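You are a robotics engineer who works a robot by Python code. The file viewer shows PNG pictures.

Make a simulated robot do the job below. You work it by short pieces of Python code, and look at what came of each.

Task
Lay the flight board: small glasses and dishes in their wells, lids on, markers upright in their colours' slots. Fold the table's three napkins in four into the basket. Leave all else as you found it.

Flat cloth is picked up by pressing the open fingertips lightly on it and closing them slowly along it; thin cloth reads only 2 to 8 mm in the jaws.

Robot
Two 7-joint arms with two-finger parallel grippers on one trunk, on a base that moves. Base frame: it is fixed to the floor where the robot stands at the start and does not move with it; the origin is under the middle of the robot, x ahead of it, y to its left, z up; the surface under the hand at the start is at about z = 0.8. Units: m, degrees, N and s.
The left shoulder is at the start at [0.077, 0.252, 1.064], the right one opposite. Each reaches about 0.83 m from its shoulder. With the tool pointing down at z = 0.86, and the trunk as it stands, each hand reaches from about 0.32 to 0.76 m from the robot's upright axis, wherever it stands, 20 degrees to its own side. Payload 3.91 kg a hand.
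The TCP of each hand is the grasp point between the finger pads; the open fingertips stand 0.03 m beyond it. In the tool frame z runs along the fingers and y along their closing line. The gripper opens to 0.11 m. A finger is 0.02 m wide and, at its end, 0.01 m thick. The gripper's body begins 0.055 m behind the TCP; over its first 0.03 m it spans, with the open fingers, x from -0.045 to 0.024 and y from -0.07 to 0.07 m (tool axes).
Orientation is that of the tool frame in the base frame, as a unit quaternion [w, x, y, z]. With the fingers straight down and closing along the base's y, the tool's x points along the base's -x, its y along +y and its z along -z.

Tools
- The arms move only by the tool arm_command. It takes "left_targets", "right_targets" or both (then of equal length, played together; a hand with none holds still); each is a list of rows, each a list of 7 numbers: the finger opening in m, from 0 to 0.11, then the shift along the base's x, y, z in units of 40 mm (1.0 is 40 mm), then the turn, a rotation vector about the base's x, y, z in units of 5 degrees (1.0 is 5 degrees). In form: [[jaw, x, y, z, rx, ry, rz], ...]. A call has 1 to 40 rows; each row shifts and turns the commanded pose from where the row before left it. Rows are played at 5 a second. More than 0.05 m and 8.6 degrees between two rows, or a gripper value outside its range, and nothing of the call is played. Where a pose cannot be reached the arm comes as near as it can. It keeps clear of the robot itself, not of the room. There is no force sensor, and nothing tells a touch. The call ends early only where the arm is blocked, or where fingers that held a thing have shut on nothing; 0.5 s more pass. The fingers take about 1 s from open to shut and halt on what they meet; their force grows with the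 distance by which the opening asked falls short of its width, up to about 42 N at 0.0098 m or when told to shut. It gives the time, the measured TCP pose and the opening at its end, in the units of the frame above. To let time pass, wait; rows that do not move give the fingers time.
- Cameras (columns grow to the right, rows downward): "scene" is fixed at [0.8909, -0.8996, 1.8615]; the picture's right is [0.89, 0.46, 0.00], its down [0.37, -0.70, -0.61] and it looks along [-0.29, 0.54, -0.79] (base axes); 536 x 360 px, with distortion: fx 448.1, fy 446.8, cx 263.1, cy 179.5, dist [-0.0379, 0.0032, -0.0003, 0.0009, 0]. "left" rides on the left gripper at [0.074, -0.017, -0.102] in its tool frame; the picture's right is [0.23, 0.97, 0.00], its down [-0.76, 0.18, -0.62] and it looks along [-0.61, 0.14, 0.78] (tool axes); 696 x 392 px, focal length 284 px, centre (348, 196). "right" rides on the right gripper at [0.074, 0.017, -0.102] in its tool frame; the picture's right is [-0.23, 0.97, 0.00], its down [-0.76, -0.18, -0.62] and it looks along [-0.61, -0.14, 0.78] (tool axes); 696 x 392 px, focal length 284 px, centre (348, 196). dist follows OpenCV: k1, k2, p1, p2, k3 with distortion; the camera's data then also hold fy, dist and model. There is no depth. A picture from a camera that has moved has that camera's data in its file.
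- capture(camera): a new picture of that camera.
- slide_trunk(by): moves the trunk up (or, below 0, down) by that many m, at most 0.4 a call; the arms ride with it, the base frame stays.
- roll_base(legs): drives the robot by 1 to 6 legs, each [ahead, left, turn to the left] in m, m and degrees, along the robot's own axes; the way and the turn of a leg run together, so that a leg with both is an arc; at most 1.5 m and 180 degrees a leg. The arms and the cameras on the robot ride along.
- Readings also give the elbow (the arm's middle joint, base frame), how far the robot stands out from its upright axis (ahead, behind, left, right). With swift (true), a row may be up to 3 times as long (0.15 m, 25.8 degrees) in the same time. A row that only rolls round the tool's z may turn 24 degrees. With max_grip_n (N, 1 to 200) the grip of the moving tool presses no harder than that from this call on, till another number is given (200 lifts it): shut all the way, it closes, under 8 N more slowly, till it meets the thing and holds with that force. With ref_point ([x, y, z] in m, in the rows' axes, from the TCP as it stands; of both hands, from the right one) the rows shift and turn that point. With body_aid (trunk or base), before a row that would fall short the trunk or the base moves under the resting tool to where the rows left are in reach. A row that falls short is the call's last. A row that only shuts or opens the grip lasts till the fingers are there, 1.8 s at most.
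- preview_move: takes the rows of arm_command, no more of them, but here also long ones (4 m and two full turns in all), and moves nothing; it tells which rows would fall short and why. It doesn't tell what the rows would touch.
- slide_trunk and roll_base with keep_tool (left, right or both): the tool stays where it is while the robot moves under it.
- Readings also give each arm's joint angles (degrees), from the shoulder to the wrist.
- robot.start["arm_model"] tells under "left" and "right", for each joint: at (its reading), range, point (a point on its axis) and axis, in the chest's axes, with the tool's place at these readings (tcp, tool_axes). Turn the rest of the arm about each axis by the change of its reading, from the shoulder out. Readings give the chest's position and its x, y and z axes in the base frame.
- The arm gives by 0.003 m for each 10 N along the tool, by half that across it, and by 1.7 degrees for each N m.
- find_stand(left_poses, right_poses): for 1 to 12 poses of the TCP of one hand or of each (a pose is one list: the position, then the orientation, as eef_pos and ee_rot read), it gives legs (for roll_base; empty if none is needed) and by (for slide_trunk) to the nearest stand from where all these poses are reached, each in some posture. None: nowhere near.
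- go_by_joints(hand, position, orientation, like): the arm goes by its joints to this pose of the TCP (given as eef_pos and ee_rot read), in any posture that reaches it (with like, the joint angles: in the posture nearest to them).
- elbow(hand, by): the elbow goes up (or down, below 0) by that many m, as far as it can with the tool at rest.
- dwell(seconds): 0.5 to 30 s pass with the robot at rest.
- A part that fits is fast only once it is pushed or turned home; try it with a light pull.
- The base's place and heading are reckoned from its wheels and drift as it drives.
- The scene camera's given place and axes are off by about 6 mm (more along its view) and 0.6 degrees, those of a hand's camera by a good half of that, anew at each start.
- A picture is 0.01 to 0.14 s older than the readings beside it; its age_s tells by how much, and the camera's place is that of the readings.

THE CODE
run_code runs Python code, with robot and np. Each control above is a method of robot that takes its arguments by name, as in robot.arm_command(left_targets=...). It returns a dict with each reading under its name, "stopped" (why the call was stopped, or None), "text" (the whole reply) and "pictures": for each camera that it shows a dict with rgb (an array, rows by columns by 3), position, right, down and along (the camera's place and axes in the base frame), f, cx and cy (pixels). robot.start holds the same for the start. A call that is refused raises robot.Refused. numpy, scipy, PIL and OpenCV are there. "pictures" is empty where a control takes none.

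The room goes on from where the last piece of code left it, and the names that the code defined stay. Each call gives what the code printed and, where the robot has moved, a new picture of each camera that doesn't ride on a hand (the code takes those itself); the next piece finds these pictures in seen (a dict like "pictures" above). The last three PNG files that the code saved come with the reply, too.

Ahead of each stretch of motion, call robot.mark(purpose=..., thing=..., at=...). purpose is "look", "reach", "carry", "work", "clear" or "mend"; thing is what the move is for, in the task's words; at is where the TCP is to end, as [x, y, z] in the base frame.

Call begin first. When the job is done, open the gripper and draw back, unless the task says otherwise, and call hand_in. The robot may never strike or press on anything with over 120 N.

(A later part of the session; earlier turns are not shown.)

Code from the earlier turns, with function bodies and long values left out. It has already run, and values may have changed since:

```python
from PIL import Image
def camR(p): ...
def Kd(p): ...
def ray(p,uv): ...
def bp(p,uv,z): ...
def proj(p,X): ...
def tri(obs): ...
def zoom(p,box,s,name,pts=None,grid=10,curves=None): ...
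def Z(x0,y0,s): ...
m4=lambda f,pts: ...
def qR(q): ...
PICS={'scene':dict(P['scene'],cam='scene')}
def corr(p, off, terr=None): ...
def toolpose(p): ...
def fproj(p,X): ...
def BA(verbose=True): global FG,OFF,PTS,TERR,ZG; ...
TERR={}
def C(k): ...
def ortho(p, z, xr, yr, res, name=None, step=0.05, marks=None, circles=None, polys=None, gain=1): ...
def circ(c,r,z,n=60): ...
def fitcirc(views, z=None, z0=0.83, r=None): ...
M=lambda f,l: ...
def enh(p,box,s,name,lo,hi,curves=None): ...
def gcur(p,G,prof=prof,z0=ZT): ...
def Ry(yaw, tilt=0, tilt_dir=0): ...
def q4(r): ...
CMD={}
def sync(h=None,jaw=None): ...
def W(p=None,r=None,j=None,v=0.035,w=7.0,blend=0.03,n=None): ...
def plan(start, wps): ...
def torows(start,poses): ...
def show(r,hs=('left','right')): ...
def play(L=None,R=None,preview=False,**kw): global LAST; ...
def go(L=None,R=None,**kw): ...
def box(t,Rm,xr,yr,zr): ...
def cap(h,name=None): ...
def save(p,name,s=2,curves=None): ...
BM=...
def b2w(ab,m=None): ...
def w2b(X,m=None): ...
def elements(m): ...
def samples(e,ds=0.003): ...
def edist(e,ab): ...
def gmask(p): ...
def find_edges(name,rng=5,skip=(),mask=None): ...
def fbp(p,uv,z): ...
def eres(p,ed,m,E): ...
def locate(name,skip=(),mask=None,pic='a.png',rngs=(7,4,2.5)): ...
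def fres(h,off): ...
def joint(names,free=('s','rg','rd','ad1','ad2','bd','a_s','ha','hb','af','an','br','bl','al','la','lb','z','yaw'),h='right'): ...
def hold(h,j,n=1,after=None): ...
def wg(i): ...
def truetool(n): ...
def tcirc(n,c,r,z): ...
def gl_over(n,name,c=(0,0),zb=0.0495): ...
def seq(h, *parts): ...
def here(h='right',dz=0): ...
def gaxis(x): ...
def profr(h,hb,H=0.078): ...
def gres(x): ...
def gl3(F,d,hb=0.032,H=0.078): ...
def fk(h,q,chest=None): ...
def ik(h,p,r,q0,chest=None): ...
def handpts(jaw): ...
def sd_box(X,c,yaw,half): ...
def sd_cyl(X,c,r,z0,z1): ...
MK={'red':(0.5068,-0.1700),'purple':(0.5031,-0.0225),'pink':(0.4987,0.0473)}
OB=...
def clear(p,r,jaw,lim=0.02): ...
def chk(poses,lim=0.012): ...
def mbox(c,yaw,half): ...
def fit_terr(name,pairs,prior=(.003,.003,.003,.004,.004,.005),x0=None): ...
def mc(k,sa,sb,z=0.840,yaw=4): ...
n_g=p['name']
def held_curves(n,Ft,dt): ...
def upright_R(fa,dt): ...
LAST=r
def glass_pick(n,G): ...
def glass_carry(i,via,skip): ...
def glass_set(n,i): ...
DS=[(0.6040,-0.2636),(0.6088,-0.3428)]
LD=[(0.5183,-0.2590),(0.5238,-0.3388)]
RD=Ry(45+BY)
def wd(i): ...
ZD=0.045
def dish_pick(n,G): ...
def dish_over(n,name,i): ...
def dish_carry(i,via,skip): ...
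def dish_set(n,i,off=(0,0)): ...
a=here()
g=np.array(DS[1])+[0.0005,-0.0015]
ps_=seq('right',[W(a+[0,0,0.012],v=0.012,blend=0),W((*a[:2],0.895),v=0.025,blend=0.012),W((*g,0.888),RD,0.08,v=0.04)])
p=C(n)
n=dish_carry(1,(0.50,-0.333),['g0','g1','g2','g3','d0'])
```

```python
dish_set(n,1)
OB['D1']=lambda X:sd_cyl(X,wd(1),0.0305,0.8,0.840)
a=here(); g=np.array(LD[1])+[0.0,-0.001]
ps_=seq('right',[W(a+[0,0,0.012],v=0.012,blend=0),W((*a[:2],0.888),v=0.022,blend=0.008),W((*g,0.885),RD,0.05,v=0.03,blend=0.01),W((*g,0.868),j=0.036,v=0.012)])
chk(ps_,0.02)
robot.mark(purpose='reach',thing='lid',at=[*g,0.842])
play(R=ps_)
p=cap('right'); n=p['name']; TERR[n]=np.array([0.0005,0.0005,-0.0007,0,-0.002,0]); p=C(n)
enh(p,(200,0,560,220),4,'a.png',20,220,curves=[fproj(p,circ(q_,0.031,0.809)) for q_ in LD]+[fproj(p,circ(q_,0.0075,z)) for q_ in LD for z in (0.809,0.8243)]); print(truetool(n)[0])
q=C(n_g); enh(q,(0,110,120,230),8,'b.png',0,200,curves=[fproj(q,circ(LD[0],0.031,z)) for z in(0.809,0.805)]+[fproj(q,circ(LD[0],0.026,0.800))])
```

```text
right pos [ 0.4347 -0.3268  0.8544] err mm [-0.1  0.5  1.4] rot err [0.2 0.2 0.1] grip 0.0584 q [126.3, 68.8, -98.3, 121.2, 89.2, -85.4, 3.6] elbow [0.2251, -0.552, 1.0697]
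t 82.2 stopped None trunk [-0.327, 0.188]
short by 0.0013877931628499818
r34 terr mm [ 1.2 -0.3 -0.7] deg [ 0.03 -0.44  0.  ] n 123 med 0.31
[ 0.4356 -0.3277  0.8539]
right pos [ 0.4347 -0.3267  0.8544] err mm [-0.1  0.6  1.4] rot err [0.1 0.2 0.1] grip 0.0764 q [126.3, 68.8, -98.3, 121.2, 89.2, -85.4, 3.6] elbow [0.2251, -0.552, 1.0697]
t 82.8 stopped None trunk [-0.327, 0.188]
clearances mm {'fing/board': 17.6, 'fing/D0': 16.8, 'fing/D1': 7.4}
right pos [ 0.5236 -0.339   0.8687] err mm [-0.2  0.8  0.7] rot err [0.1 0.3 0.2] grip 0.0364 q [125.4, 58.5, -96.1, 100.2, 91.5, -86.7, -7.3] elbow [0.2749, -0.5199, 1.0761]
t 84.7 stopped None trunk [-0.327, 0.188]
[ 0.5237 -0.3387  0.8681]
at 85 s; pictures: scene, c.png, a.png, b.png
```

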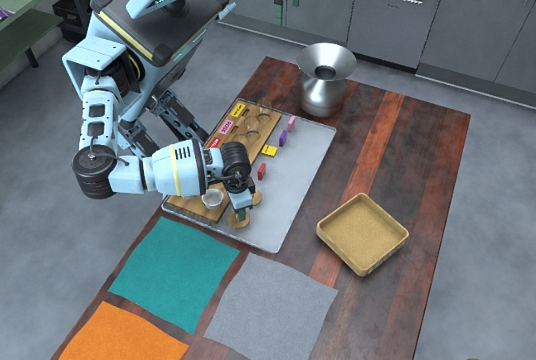

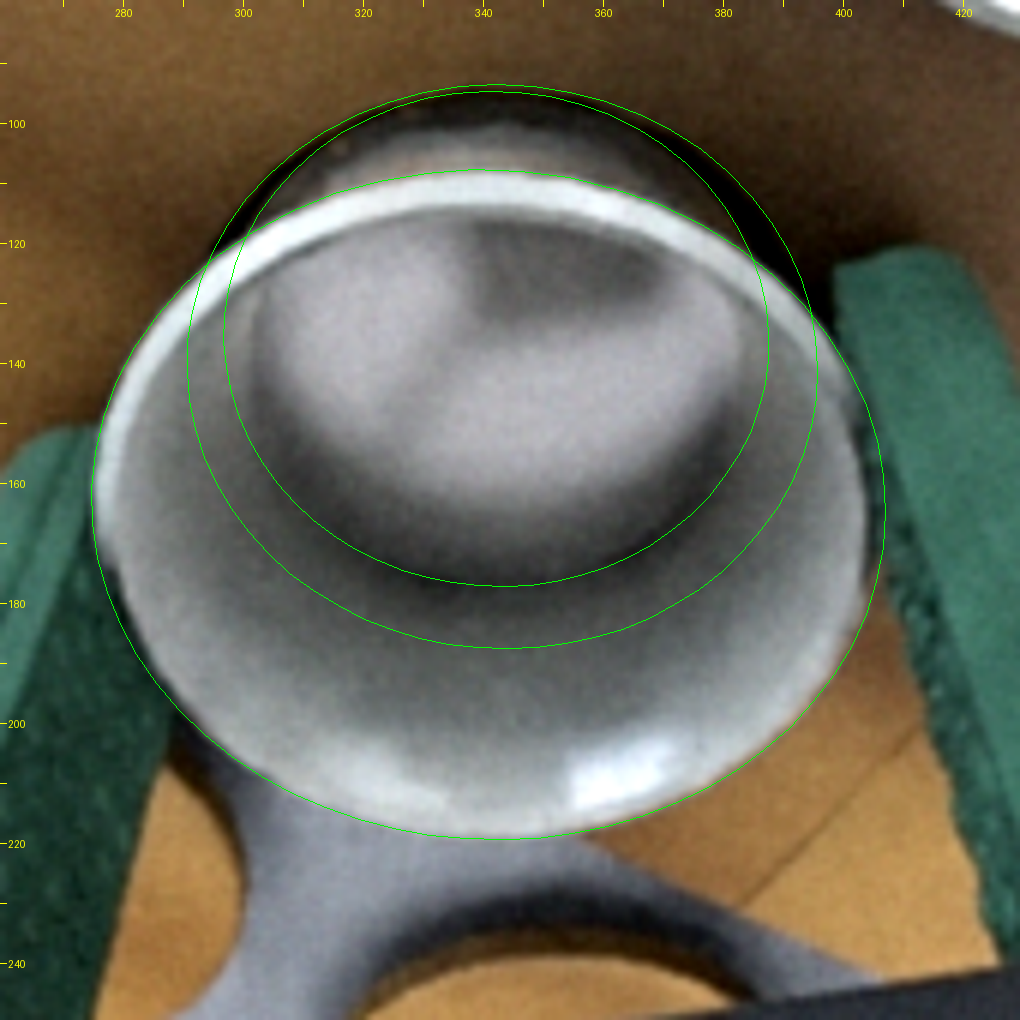

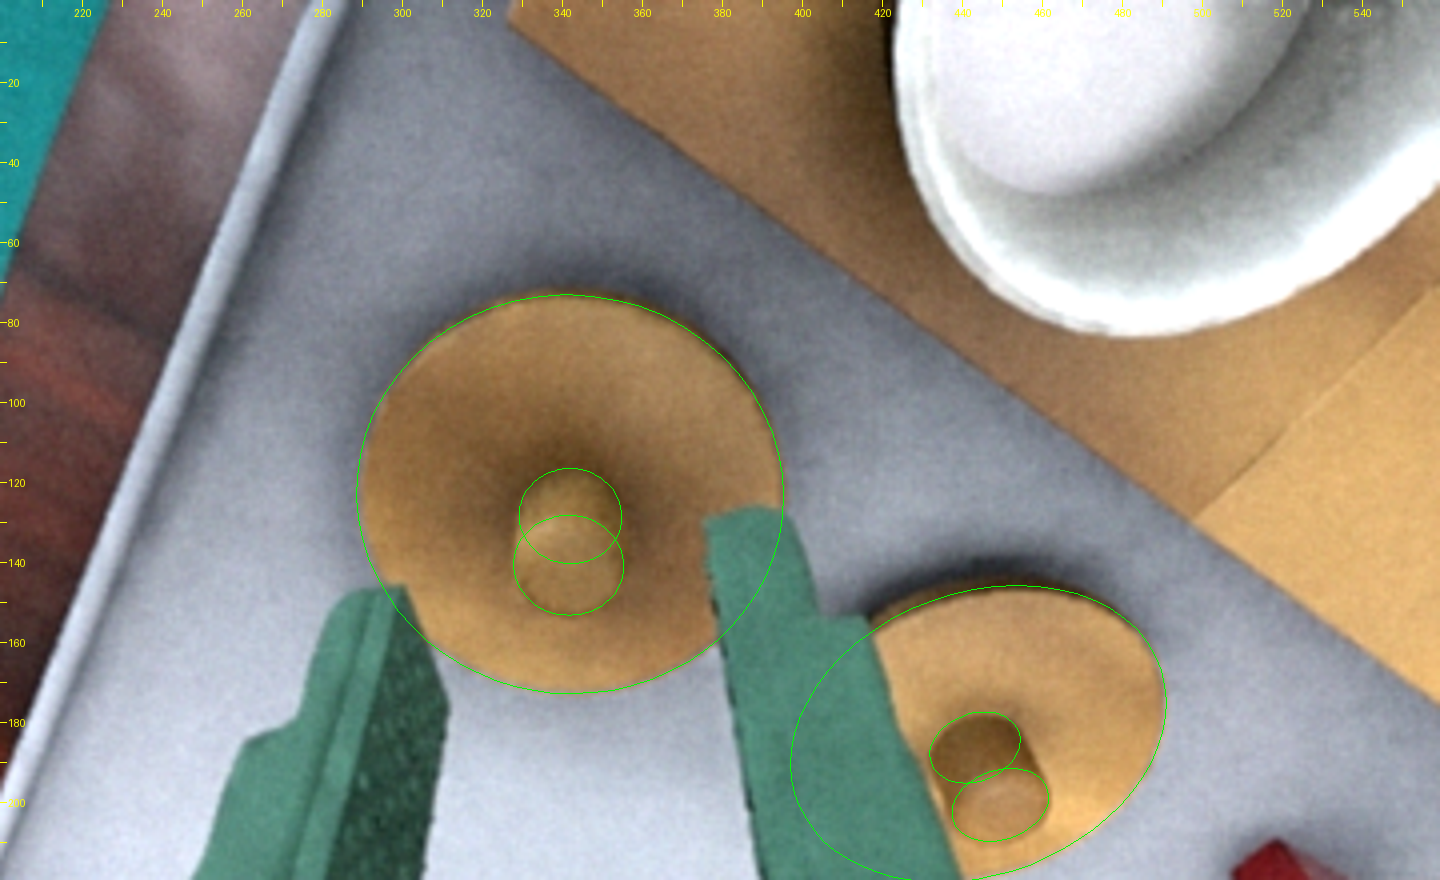

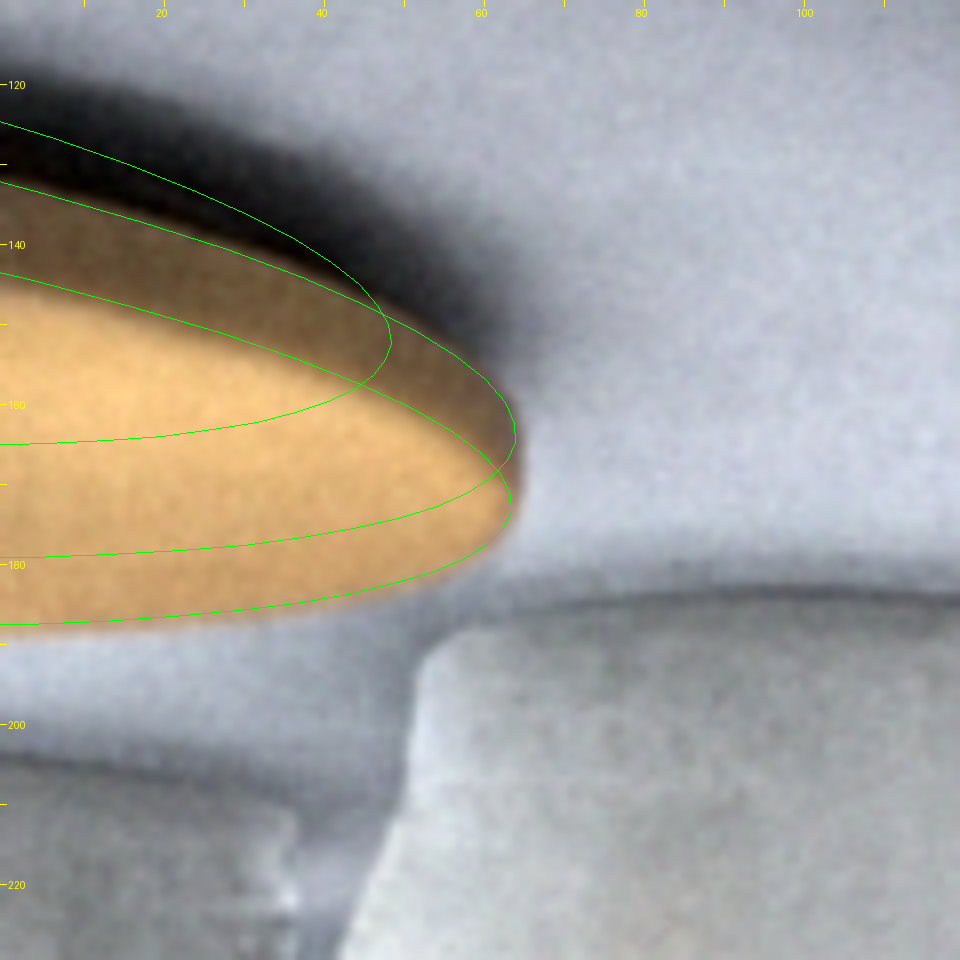

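```python
ZL=0.042
def lid_pick(n,G):
    dc=CMD['right'][0]-truetool(n)[0]; tg=np.r_[G,0.800+ZL]+dc
    play(R=seq('right',[W(tg,j=0.028,v=0.009)],0.0,0.0,0.0),max_grip_n=30)
    w0=LAST['right_grip_width']
    a=here(); go(R=[W(a+[0,0,0.008],v=0.005,blend=0.004),W(a+[0,0,0.055],v=0.016)])
    assert LAST['right_grip_width']>w0-0.001 and w0>0.010 and not LAST['stopped']
def lid_over(n,name,i):
    p=C(n); cv=[fproj(p,tcirc(n,(0,0),0.031,ZL-0.0093))]+[fproj(p,circ(wd(i),0.030,0.839))]
    enh(p,(260,70,430,240),6,name,20,230,curves=cv)
def lid_carry(i,via,skip):
    w=wd(i)+[-0.0007,0.0007]
    robot.mark(purpose='carry',thing='lid',at=[*w,0.877])
    ps_=seq('right',[W((*via,0.905),v=0.028,blend=0.03),W((*w,0.903),v=0.025,blend=0.008),W((*w,0.891),v=0.008)])
    chk([(a,b,0.015) for a,b,c in ps_]); play(R=ps_)
    p=cap('right'); n=p['name']; m=np.zeros((392,696),bool); m[70:,270:417]=True
    locate(n,skip=skip,pic='a.png',mask=m); lid_over(n,'b.png',i)
    print('true',truetool(n)[0],'well',wd(i)); return n
lid_pick(n,(0.5239,-0.3389))
n=lid_carry(0,(0.45,-0.335),['g','d'])
```

```text
right pos [ 0.5241 -0.3398  0.8435] err mm [0.1 0.2 1.6] rot err [0.1 0.3 0.1] grip 0.0144 q [122.6, 58.4, -96.6, 99.8, 89.6, -84.2, -7.4] elbow [0.2761, -0.5201, 1.0661]
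t 86.8 stopped None trunk [-0.327, 0.188]
right pos [ 0.5238 -0.3396  0.8983] err mm [-0.2  0.4  1.4] rot err [0.1 0.3 0.2] grip 0.0144 q [129.8, 58.6, -95.8, 100.1, 94.3, -90.1, -7.5] elbow [0.274, -0.52, 1.0873]
t 88.2 stopped None trunk [-0.327, 0.188]
clearances mm {}
right pos [ 0.354  -0.3311  0.8919] err mm [-0.3  0.6  0.9] rot err [0.2 0.2 0.1] grip 0.0144 q [129.5, 79.9, -94.0, 137.4, 93.4, -91.2, 8.7] elbow [0.164, -0.5741, 1.074]
t 90.2 stopped None trunk [-0.327, 0.188]
r36 terr mm [-0.2 -0.9 -1.3] deg [-0.01 -1.06 -0.02] n 182 med 0.24
true [ 0.3533 -0.3324  0.8908] well [ 0.355  -0.3324]
at 90 s; pictures: scene, a.png, b.png
```

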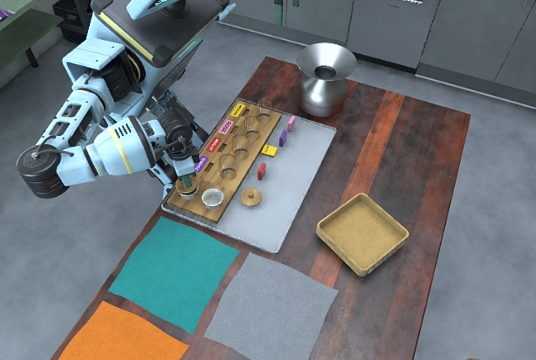

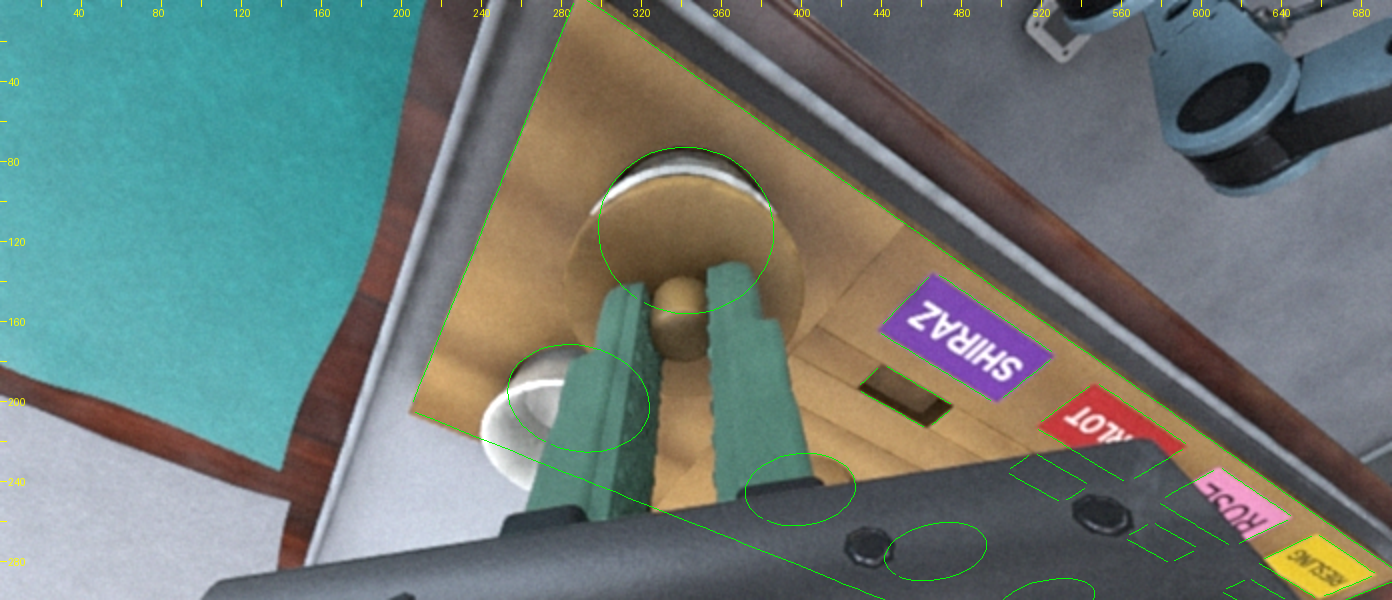

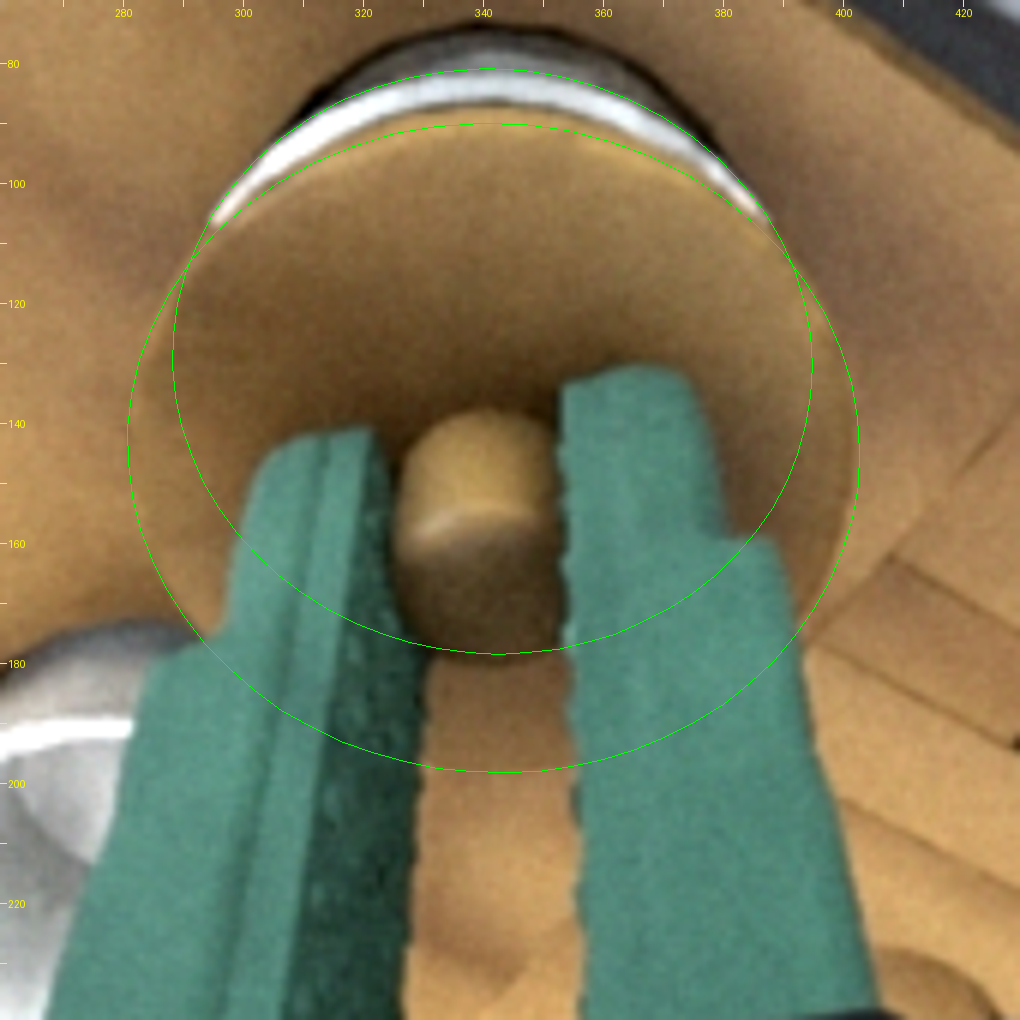

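```python
names=['right','r1','r5','r7','r9','r17','r19','r22','r24','r27','r30','r33','r36']
joint(names)
m=np.zeros((392,696),bool); m[70:,270:417]=True
locate(n,skip=['g','d'],pic=None,mask=m); lid_over(n,'b.png',0)
t,Rm=truetool(n); print(t+Rm@[0,0,0.0375],wd(0))
p=C(n); Q=Z(260,70,6)
print(fitcirc([(p,M(Q,[(208,218),(260,158),(350,100),(490,68),(620,92),(700,145),(762,212)]))],z=0.839,r=0.030))
```

```text
{'x': 0.4233, 'y': -0.2226, 'yaw': 0.0626, 'z': 0.8174, 's': 0.085, 'rg': 0.0243, 'rd': 0.0274, 'ad1': -0.075, 'ad2': 0.0051, 'bd': -0.1052, 'a_s': -0.0649, 'ha': 0.007, 'hb': 0.019, 'af': 0.0448, 'an': -0.1149, 'br': -0.1605, 'bl': 0.2998, 'al': -0.0951, 'la': 0.0131, 'lb': 0.031}
off [ 0.0046 -0.0024  0.0071 -0.0017 -0.0034 -0.0035] fing [ 0.   0.4 -0.4 -0.6  0.1 -0.5  0.3  0.5]
right [-0.6  0.5  0.3] [ 0.26 -0.2  -0.02]
r1 [0.1 1.7 1.1] [-0.12 -0.1   0.03]
r5 [ 1.3  0.8 -0.4] [-0.18 -0.11  0.09]
r7 [-0.6  1.4  0.7] [ 0.   -0.07 -0.04]
r9 [-0.2  1.5  0.1] [-0.04 -0.12 -0.01]
r17 [ 0.9  0.4 -0.8] [ 0.02 -0.15 -0.04]
r19 [ 0.8  0.6 -1. ] [-0.02 -0.22 -0.02]
r22 [-0.9  1.4  0.2] [ 0.02  0.06 -0.08]
r24 [ 1.2  0.6 -0.4] [-0.11 -0.02 -0.02]
r27 [-0.1  1.4 -0.6] [-0.08 -0.05  0.02]
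r30 [ 1.1 -0.9 -0.7] [-0.04  0.   -0.02]
r33 [ 0.6 -0.4  0.2] [ 0.05 -0.24 -0.08]
r36 [ 0.5 -0.5 -0. ] [-0.18 -0.38 -0.07]
r36 terr mm [-0.  -0.8 -0.3] deg [-0.01 -0.78 -0.05] n 183 med 0.22
[ 0.3539 -0.3323  0.8543] [ 0.355  -0.3323]
(array([ 0.3553, -0.3322,  0.02  ,  0.839 ]), np.float64(0.00027246473704896357))
at 90 s; pictures: b.png
```

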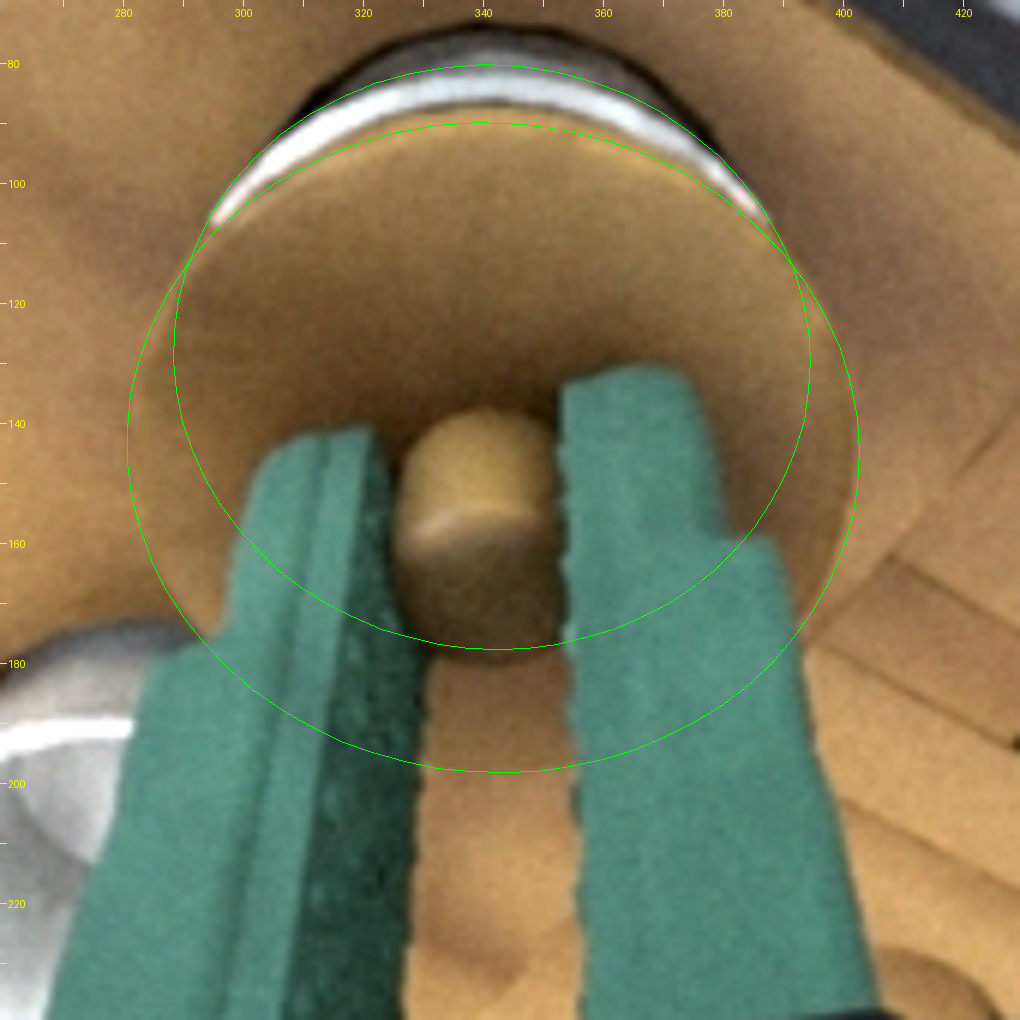

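```python
ZT=0.801
a=here()+[0.0012,0,0]
go(R=[W((*a[:2],0.8845),v=0.005,blend=0),W((*a[:2],0.8745),v=0.003)])
p=cap('right'); n=p['name']; locate(n,skip=['g','d'],pic=None,mask=m); lid_over(n,'b.png',0)
t,Rm=truetool(n); print(t+Rm@[0,0,0.0375],wd(0))
ps=cap('scene'); zoom(ps,(160,160,240,230),12,'a.png')
```

```text
right pos [ 0.3549 -0.3308  0.8782] err mm [-0.6  0.9  3.7] rot err [0.  0.3 0.1] grip 0.0144 q [127.5, 79.7, -95.0, 137.2, 91.1, -89.6, 8.6] elbow [0.1648, -0.574, 1.07]
t 91.3 stopped None trunk [-0.327, 0.188]
r37 terr mm [ 0.5 -0.9 -0.2] deg [-0.04 -0.51 -0.03] n 142 med 0.22
[ 0.3552 -0.3322  0.8405] [ 0.355  -0.3323]
at 91 s; pictures: scene, b.png, a.png
```

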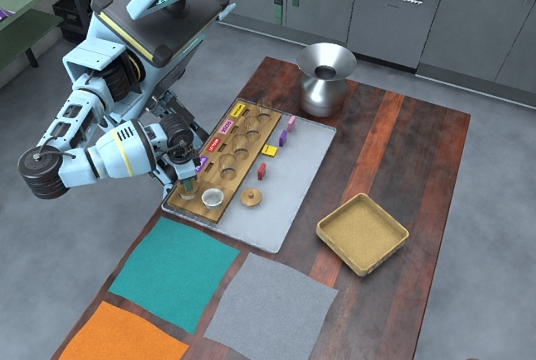

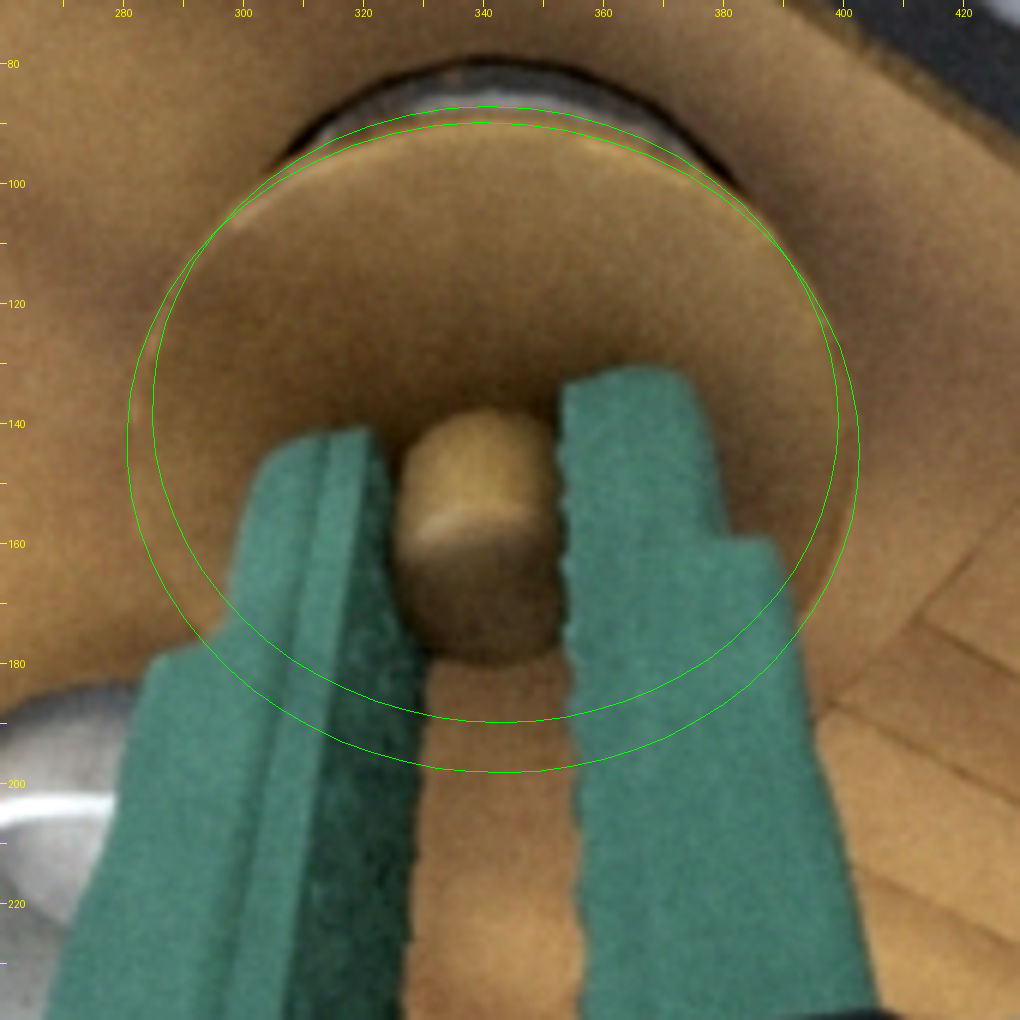

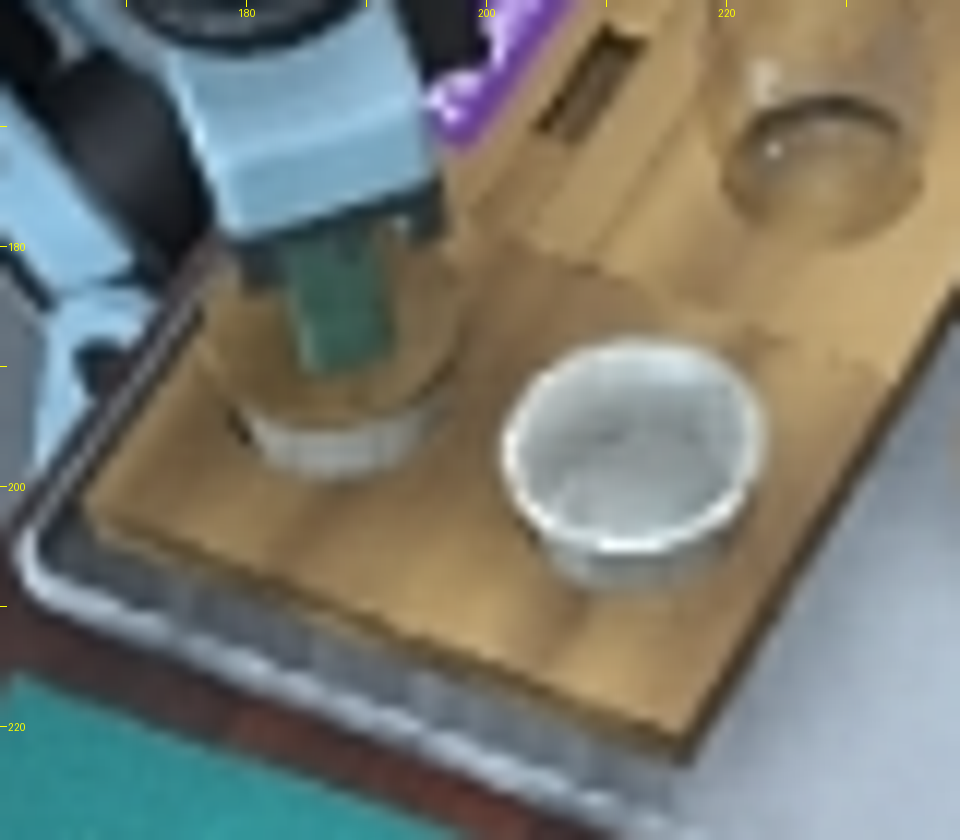

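```python
robot.mark(purpose='work',thing='lid',at=[*a[:2],0.878])
go(R=[W((*a[:2],0.871),v=0.002)])
p1=cap('right')
go(R=[W((*a[:2],0.8805),v=0.004)])
p2=cap('right')
im=np.hstack([p_['rgb'][60:200,280:405] for p_ in (PICS[n],p1,p2)])
Image.fromarray(im).resize((im.shape[1]*4,im.shape[0]*4),Image.BICUBIC).save('a.png')
```

```text
right pos [ 0.3549 -0.3307  0.878 ] err mm [-0.6  1.   7. ] rot err [-0.   0.1  0.1] grip 0.0144 q [127.3, 79.7, -94.9, 137.1, 91.0, -89.6, 8.6] elbow [0.166, -0.574, 1.07]
t 91.9 stopped None trunk [-0.327, 0.188]
right pos [ 0.3551 -0.3309  0.8811] err mm [-0.4  0.8  0.6] rot err [0.1 0.  0.1] grip 0.0144 q [127.5, 79.7, -94.3, 137.3, 91.6, -90.0, 8.7] elbow [0.1649, -0.574, 1.071]
t 92.8 stopped None trunk [-0.327, 0.188]
at 93 s; pictures: scene, a.png
```

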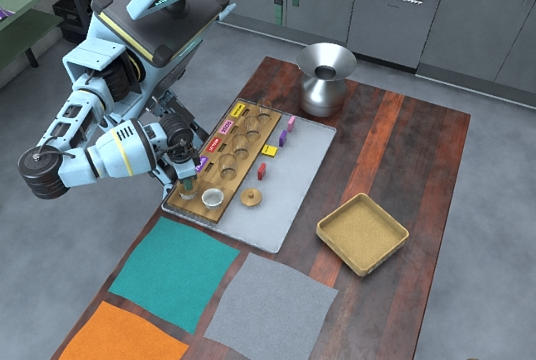

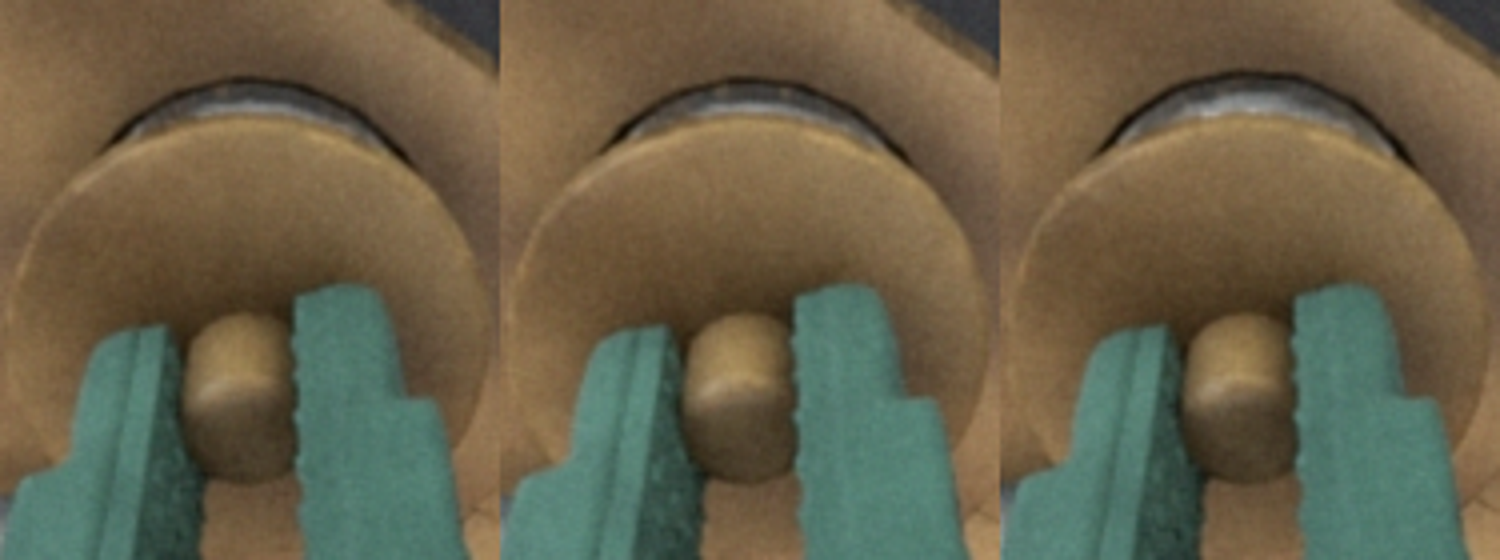

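```python
go(R=[W((*a[:2],0.8765),v=0.003)])
robot.mark(purpose='clear',thing='lid',at=[*a[:2],0.90])
play(R=seq('right',0.034))
OB['D0']=lambda X:np.minimum(sd_cyl(X,wd(0),0.031,0.8,0.8455),sd_cyl(X,wd(0),0.0075,0.8,0.861))
g=np.array(LD[0])+[0.0,-0.001]
ps_=seq('right',[W((*a[:2],0.905),v=0.016,blend=0.006),W((*(g+[-0.015,-0.007]),0.897),RD,0.036,v=0.038,blend=0.015),W((*g,0.868),v=0.016)])
chk(ps_,0.02)
robot.mark(purpose='reach',thing='lid',at=[*g,0.843])
play(R=ps_)
p=cap('right'); n=p['name']; TERR[n]=np.array([0.0003,0.0006,0.0002,0,-0.002,0]); p=C(n)
enh(p,(200,0,560,220),4,'a.png',20,220,curves=[fproj(p,circ(q_,0.031,0.810)) for q_ in LD[:1]]+[fproj(p,circ(q_,0.0075,z)) for q_ in LD[:1] for z in (0.810,0.8252)]); print(truetool(n)[0])
ps=cap('scene'); zoom(ps,(160,160,240,230),12,'b.png')
```

```text
right pos [ 0.3548 -0.331   0.8783] err mm [-0.7  0.7  1.8] rot err [0.  0.3 0.1] grip 0.0144 q [127.1, 79.7, -94.5, 137.2, 91.1, -89.6, 8.7] elbow [0.1653, -0.5739, 1.0699]
t 93.5 stopped None trunk [-0.327, 0.188]
right pos [ 0.3549 -0.3311  0.8783] err mm [-0.6  0.6  1.8] rot err [0.  0.3 0.1] grip 0.0336 q [127.1, 79.7, -94.5, 137.2, 91.1, -89.7, 8.6] elbow [0.1653, -0.5739, 1.0699]
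t 94.0 stopped None trunk [-0.327, 0.188]
clearances mm {'fing/D0': 9.5, 'fing/G1': 11.5}
right pos [ 0.5182 -0.2588  0.8687] err mm [-0.1  1.2  0.7] rot err [0.1 0.  0.1] grip 0.0368 q [126.4, 50.2, -96.4, 104.1, 91.9, -86.2, 4.8] elbow [0.3119, -0.489, 1.078]
t 96.2 stopped None trunk [-0.327, 0.188]
[ 0.5182 -0.2586  0.8692]
at 96 s; pictures: scene, a.png, b.png
```

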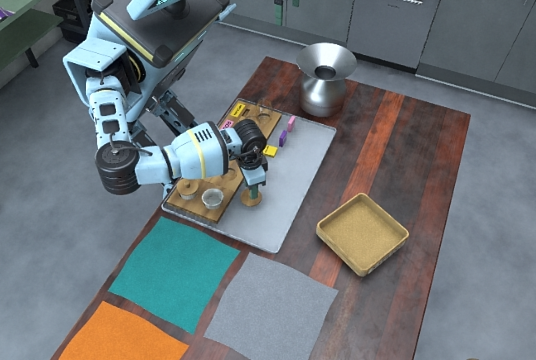

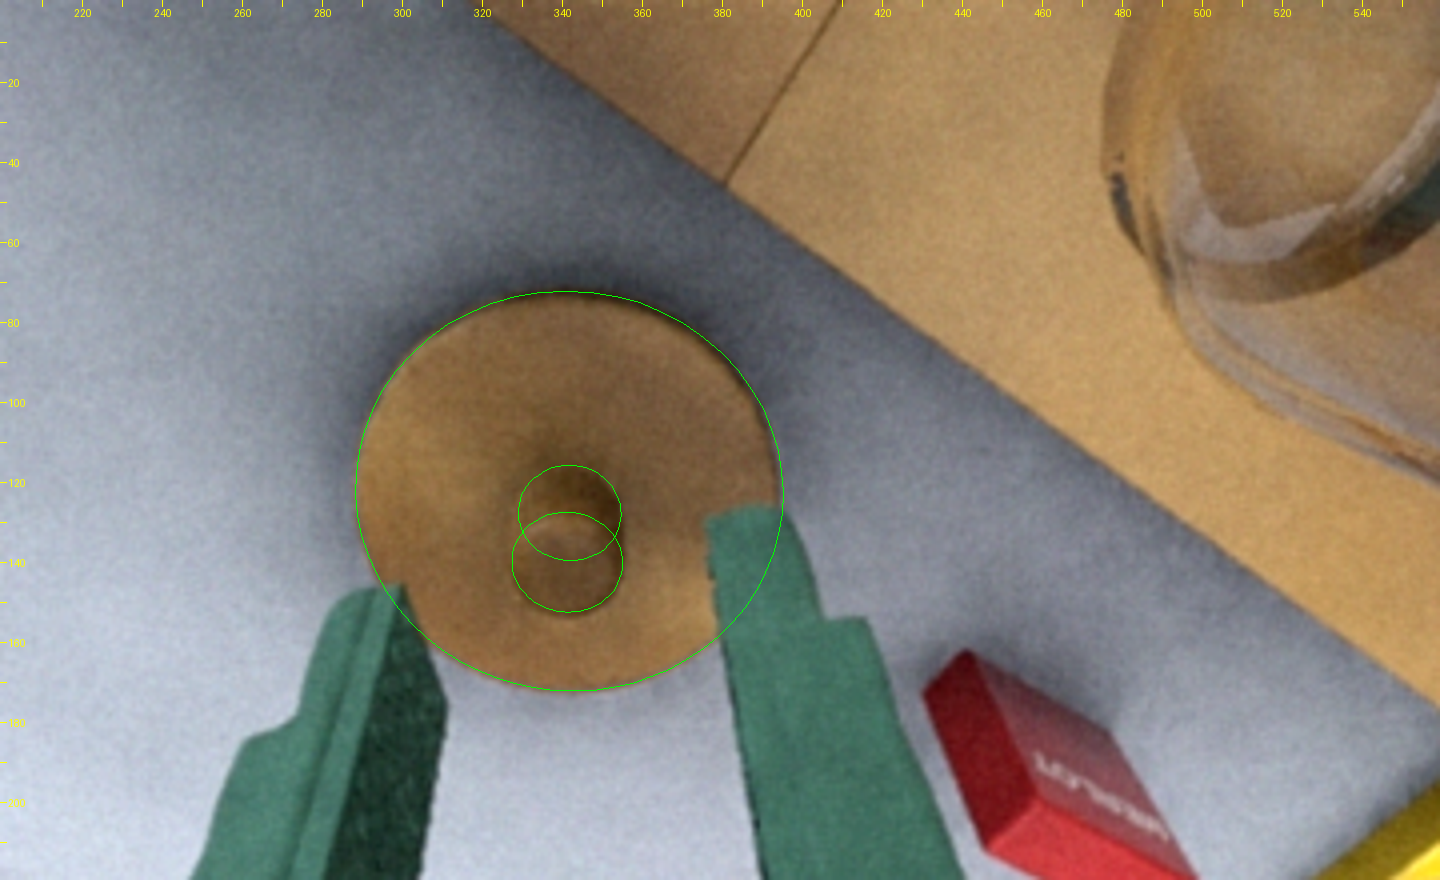

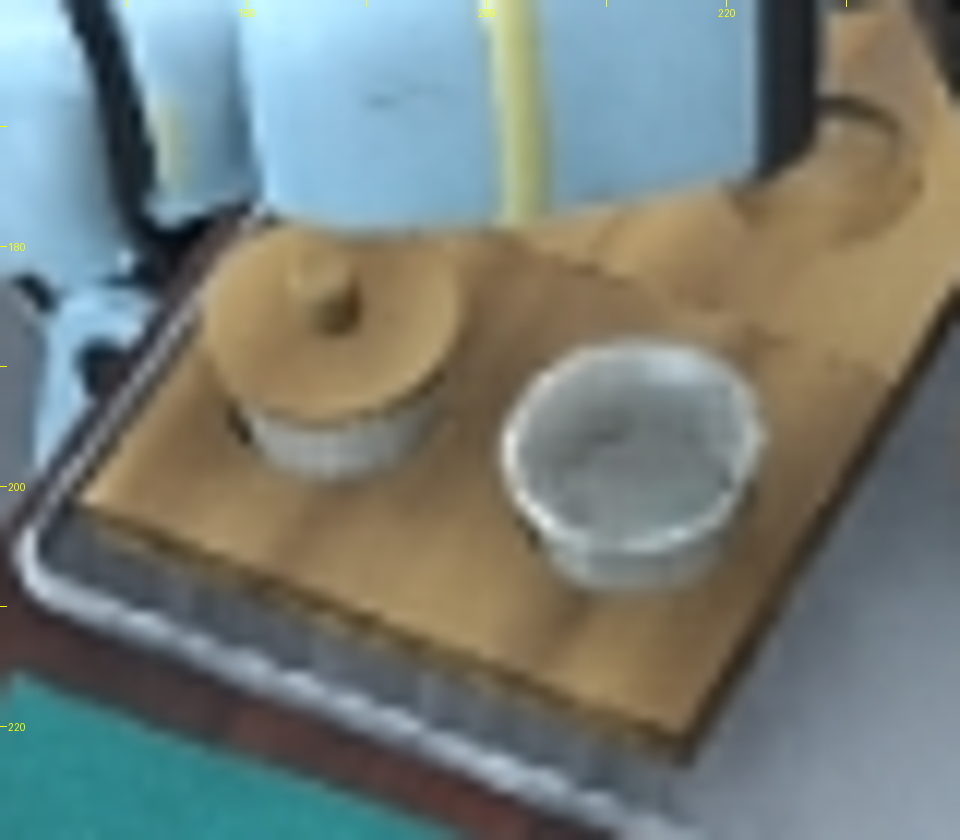

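```python
def lid_pick(n,G):
    dc=CMD['right'][0]-truetool(n)[0]; tg=np.r_[G,ZT+ZL]+dc
    play(R=seq('right',[W(tg,j=0.028,v=0.009)],0.0,0.0,0.0),max_grip_n=30)
    w0=LAST['right_grip_width']
    a=here(); go(R=[W(a+[0,0,0.008],v=0.005,blend=0.004),W(a+[0,0,0.055],v=0.016)])
    assert LAST['right_grip_width']>w0-0.001 and w0>0.010 and not LAST['stopped']
lid_pick(n,(0.5187,-0.2588))
n=lid_carry(1,(0.48,-0.297),['g','d'])
t,Rm=truetool(n); print(t+Rm@[0,0,0.0375],wd(1))
```

```text
right pos [ 0.5185 -0.2592  0.8434] err mm [-0.3  1.   1.6] rot err [ 0.3 -0.   0.2] grip 0.0144 q [123.5, 50.1, -97.0, 103.7, 89.6, -83.8, 4.7] elbow [0.313, -0.4881, 1.0659]
t 98.4 stopped None trunk [-0.327, 0.188]
right pos [ 0.5185 -0.2592  0.8975] err mm [-0.3  1.   0.7] rot err [0.4 0.  0.1] grip 0.0144 q [128.9, 50.3, -95.1, 103.8, 94.4, -88.9, 4.4] elbow [0.311, -0.489, 1.0902]
t 99.8 stopped None trunk [-0.327, 0.188]
clearances mm {}
right pos [ 0.4341 -0.3263  0.8914] err mm [-0.2  0.3  0.4] rot err [0.1 0.3 0.1] grip 0.0144 q [130.5, 68.8, -96.4, 121.3, 93.6, -89.7, 3.5] elbow [0.224, -0.5521, 1.0821]
t 101.3 stopped None trunk [-0.327, 0.188]
r43 terr mm [ 0.9 -0.8  0.5] deg [ 0.05 -0.08 -0.03] n 219 med 0.23
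true [ 0.4345 -0.3275  0.8922] well [ 0.435  -0.3273]
[ 0.4344 -0.3274  0.8547] [ 0.435  -0.3273]
at 101 s; pictures: scene, a.png, b.png
```

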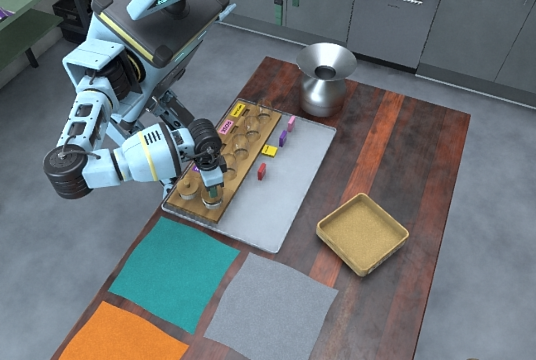

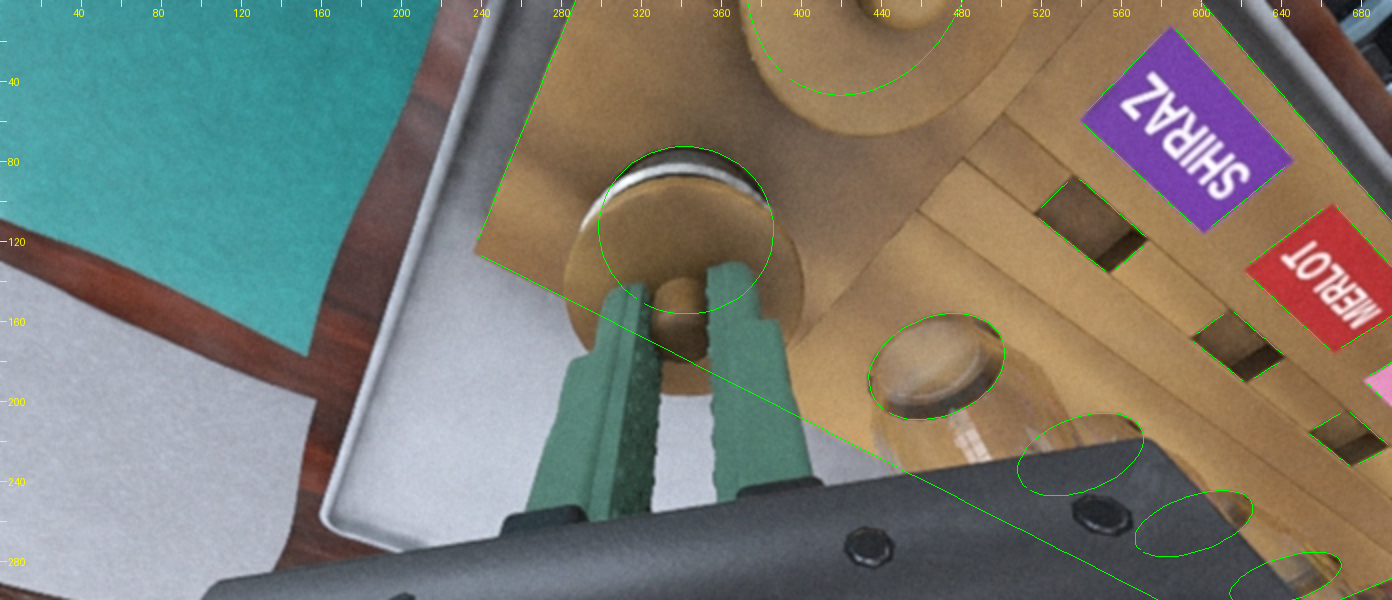

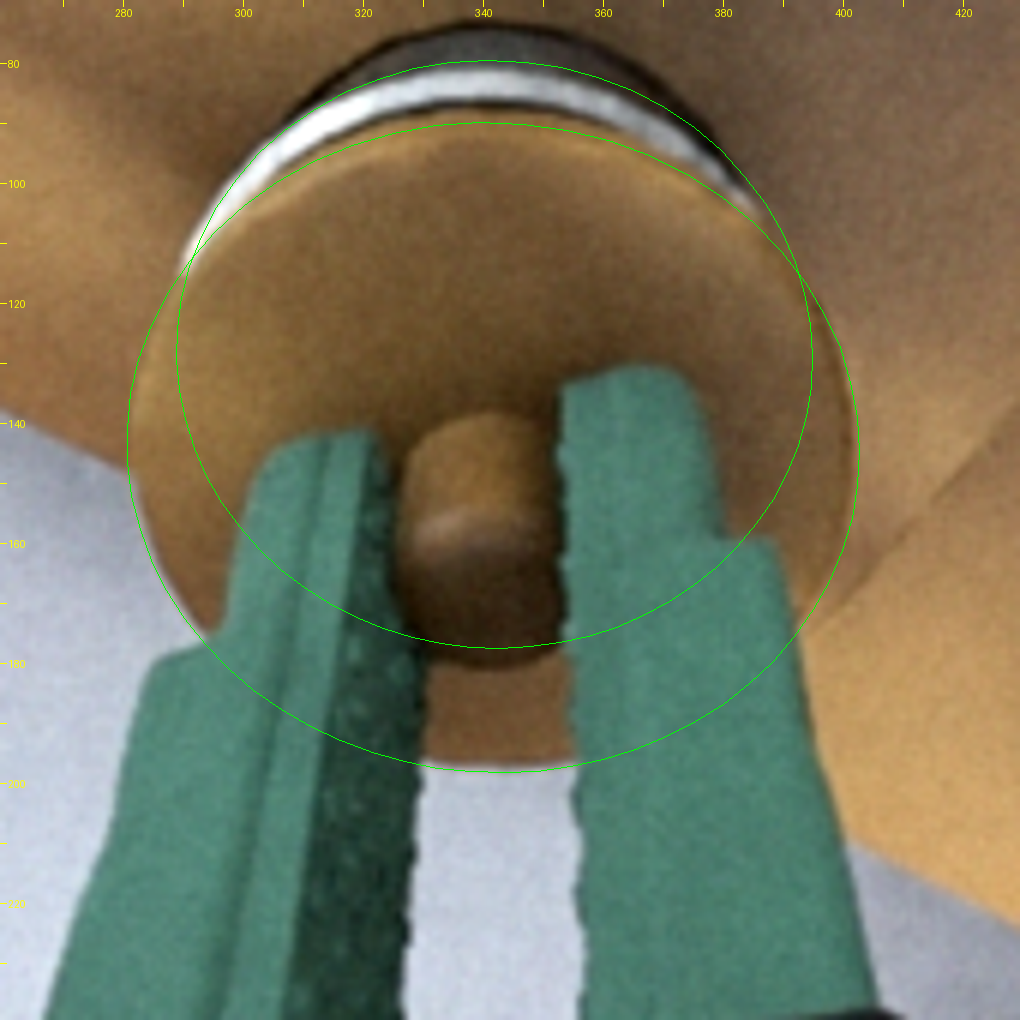

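```python
a=here()+[0.0012,-0.0004,0]
go(R=[W((*a[:2],0.8835),v=0.005,blend=0),W((*a[:2],0.8738),v=0.003)])
p=cap('right'); n=p['name']; locate(n,skip=['g','d'],pic=None,mask=m); lid_over(n,'b.png',1)
t,Rm=truetool(n); lz=(t+Rm@[0,0,0.0375]); print(lz,wd(1)); assert lz[2]<0.842
robot.mark(purpose='clear',thing='lid',at=[*a[:2],0.91])
play(R=seq('right',[W((*a[:2],0.877),n=1)],0.034))
OB['D1']=lambda X:np.minimum(sd_cyl(X,wd(1),0.031,0.8,0.8455),sd_cyl(X,wd(1),0.0075,0.8,0.861))
g=np.array(MK['red'])+[0.0,-0.0015]
ps_=seq('right',[W((*a[:2],0.905),v=0.016,blend=0.006),W((0.505,-0.27,0.905),Ry(70),0.034,v=0.035,blend=0.04),W((*g,0.885),Ry(94),0.032,v=0.028)])
chk(ps_,0.02)
robot.mark(purpose='reach',thing='red marker',at=[*g,0.852])
play(R=ps_)
def mk_over(n,k,name,yaw=4,c=None):
    p=C(n); c=MK[k] if c is None else c
    enh(p,(290,70,400,190),9,name,20,230,curves=[fproj(p,e) for e in mbox((*c,ZT+0.020),yaw,(.0055,.0175,.020))])
p=cap('right'); n=p['name']; locate(n,skip=['g','d'],pic='a.png'); mk_over(n,'red','c.png'); print(truetool(n)[0])
```

```text
right pos [ 0.4351 -0.3266  0.8778] err mm [-0.4  0.4  4. ] rot err [0.2 0.2 0.1] grip 0.0144 q [128.7, 68.8, -96.9, 121.2, 91.8, -88.1, 3.4] elbow [0.224, -0.552, 1.0769]
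t 102.4 stopped None trunk [-0.327, 0.188]
r44 terr mm [ 0.7 -0.7  0.7] deg [-0.   -0.26 -0.05] n 181 med 0.24
[ 0.4353 -0.3274  0.8412] [ 0.435  -0.3273]
right pos [ 0.4352 -0.3267  0.8777] err mm [-0.3  0.3  0.7] rot err [0.2 0.2 0.1] grip 0.0336 q [128.7, 68.8, -96.8, 121.3, 91.9, -88.2, 3.4] elbow [0.224, -0.552, 1.0769]
t 103.1 stopped None trunk [-0.327, 0.188]
clearances mm {'fing/D1': 9.4, 'fing/G1': 19.3, 'fing/red': 18.0}
right pos [ 0.507  -0.1697  0.8854] err mm [0.2 1.8 0.4] rot err [-0.3  0.2  0.1] grip 0.0336 q [126.7, 38.7, -94.4, 104.6, 93.3, -88.0, -28.4] elbow [0.3539, -0.4369, 1.0857]
t 105.4 stopped None trunk [-0.327, 0.188]
r45 terr mm [0.6 1.2 0.2] deg [-0.06 -0.25 -0.06] n 125 med 0.29
[ 0.5069 -0.1696  0.8857]
at 105 s; pictures: scene, b.png, a.png, c.png
```

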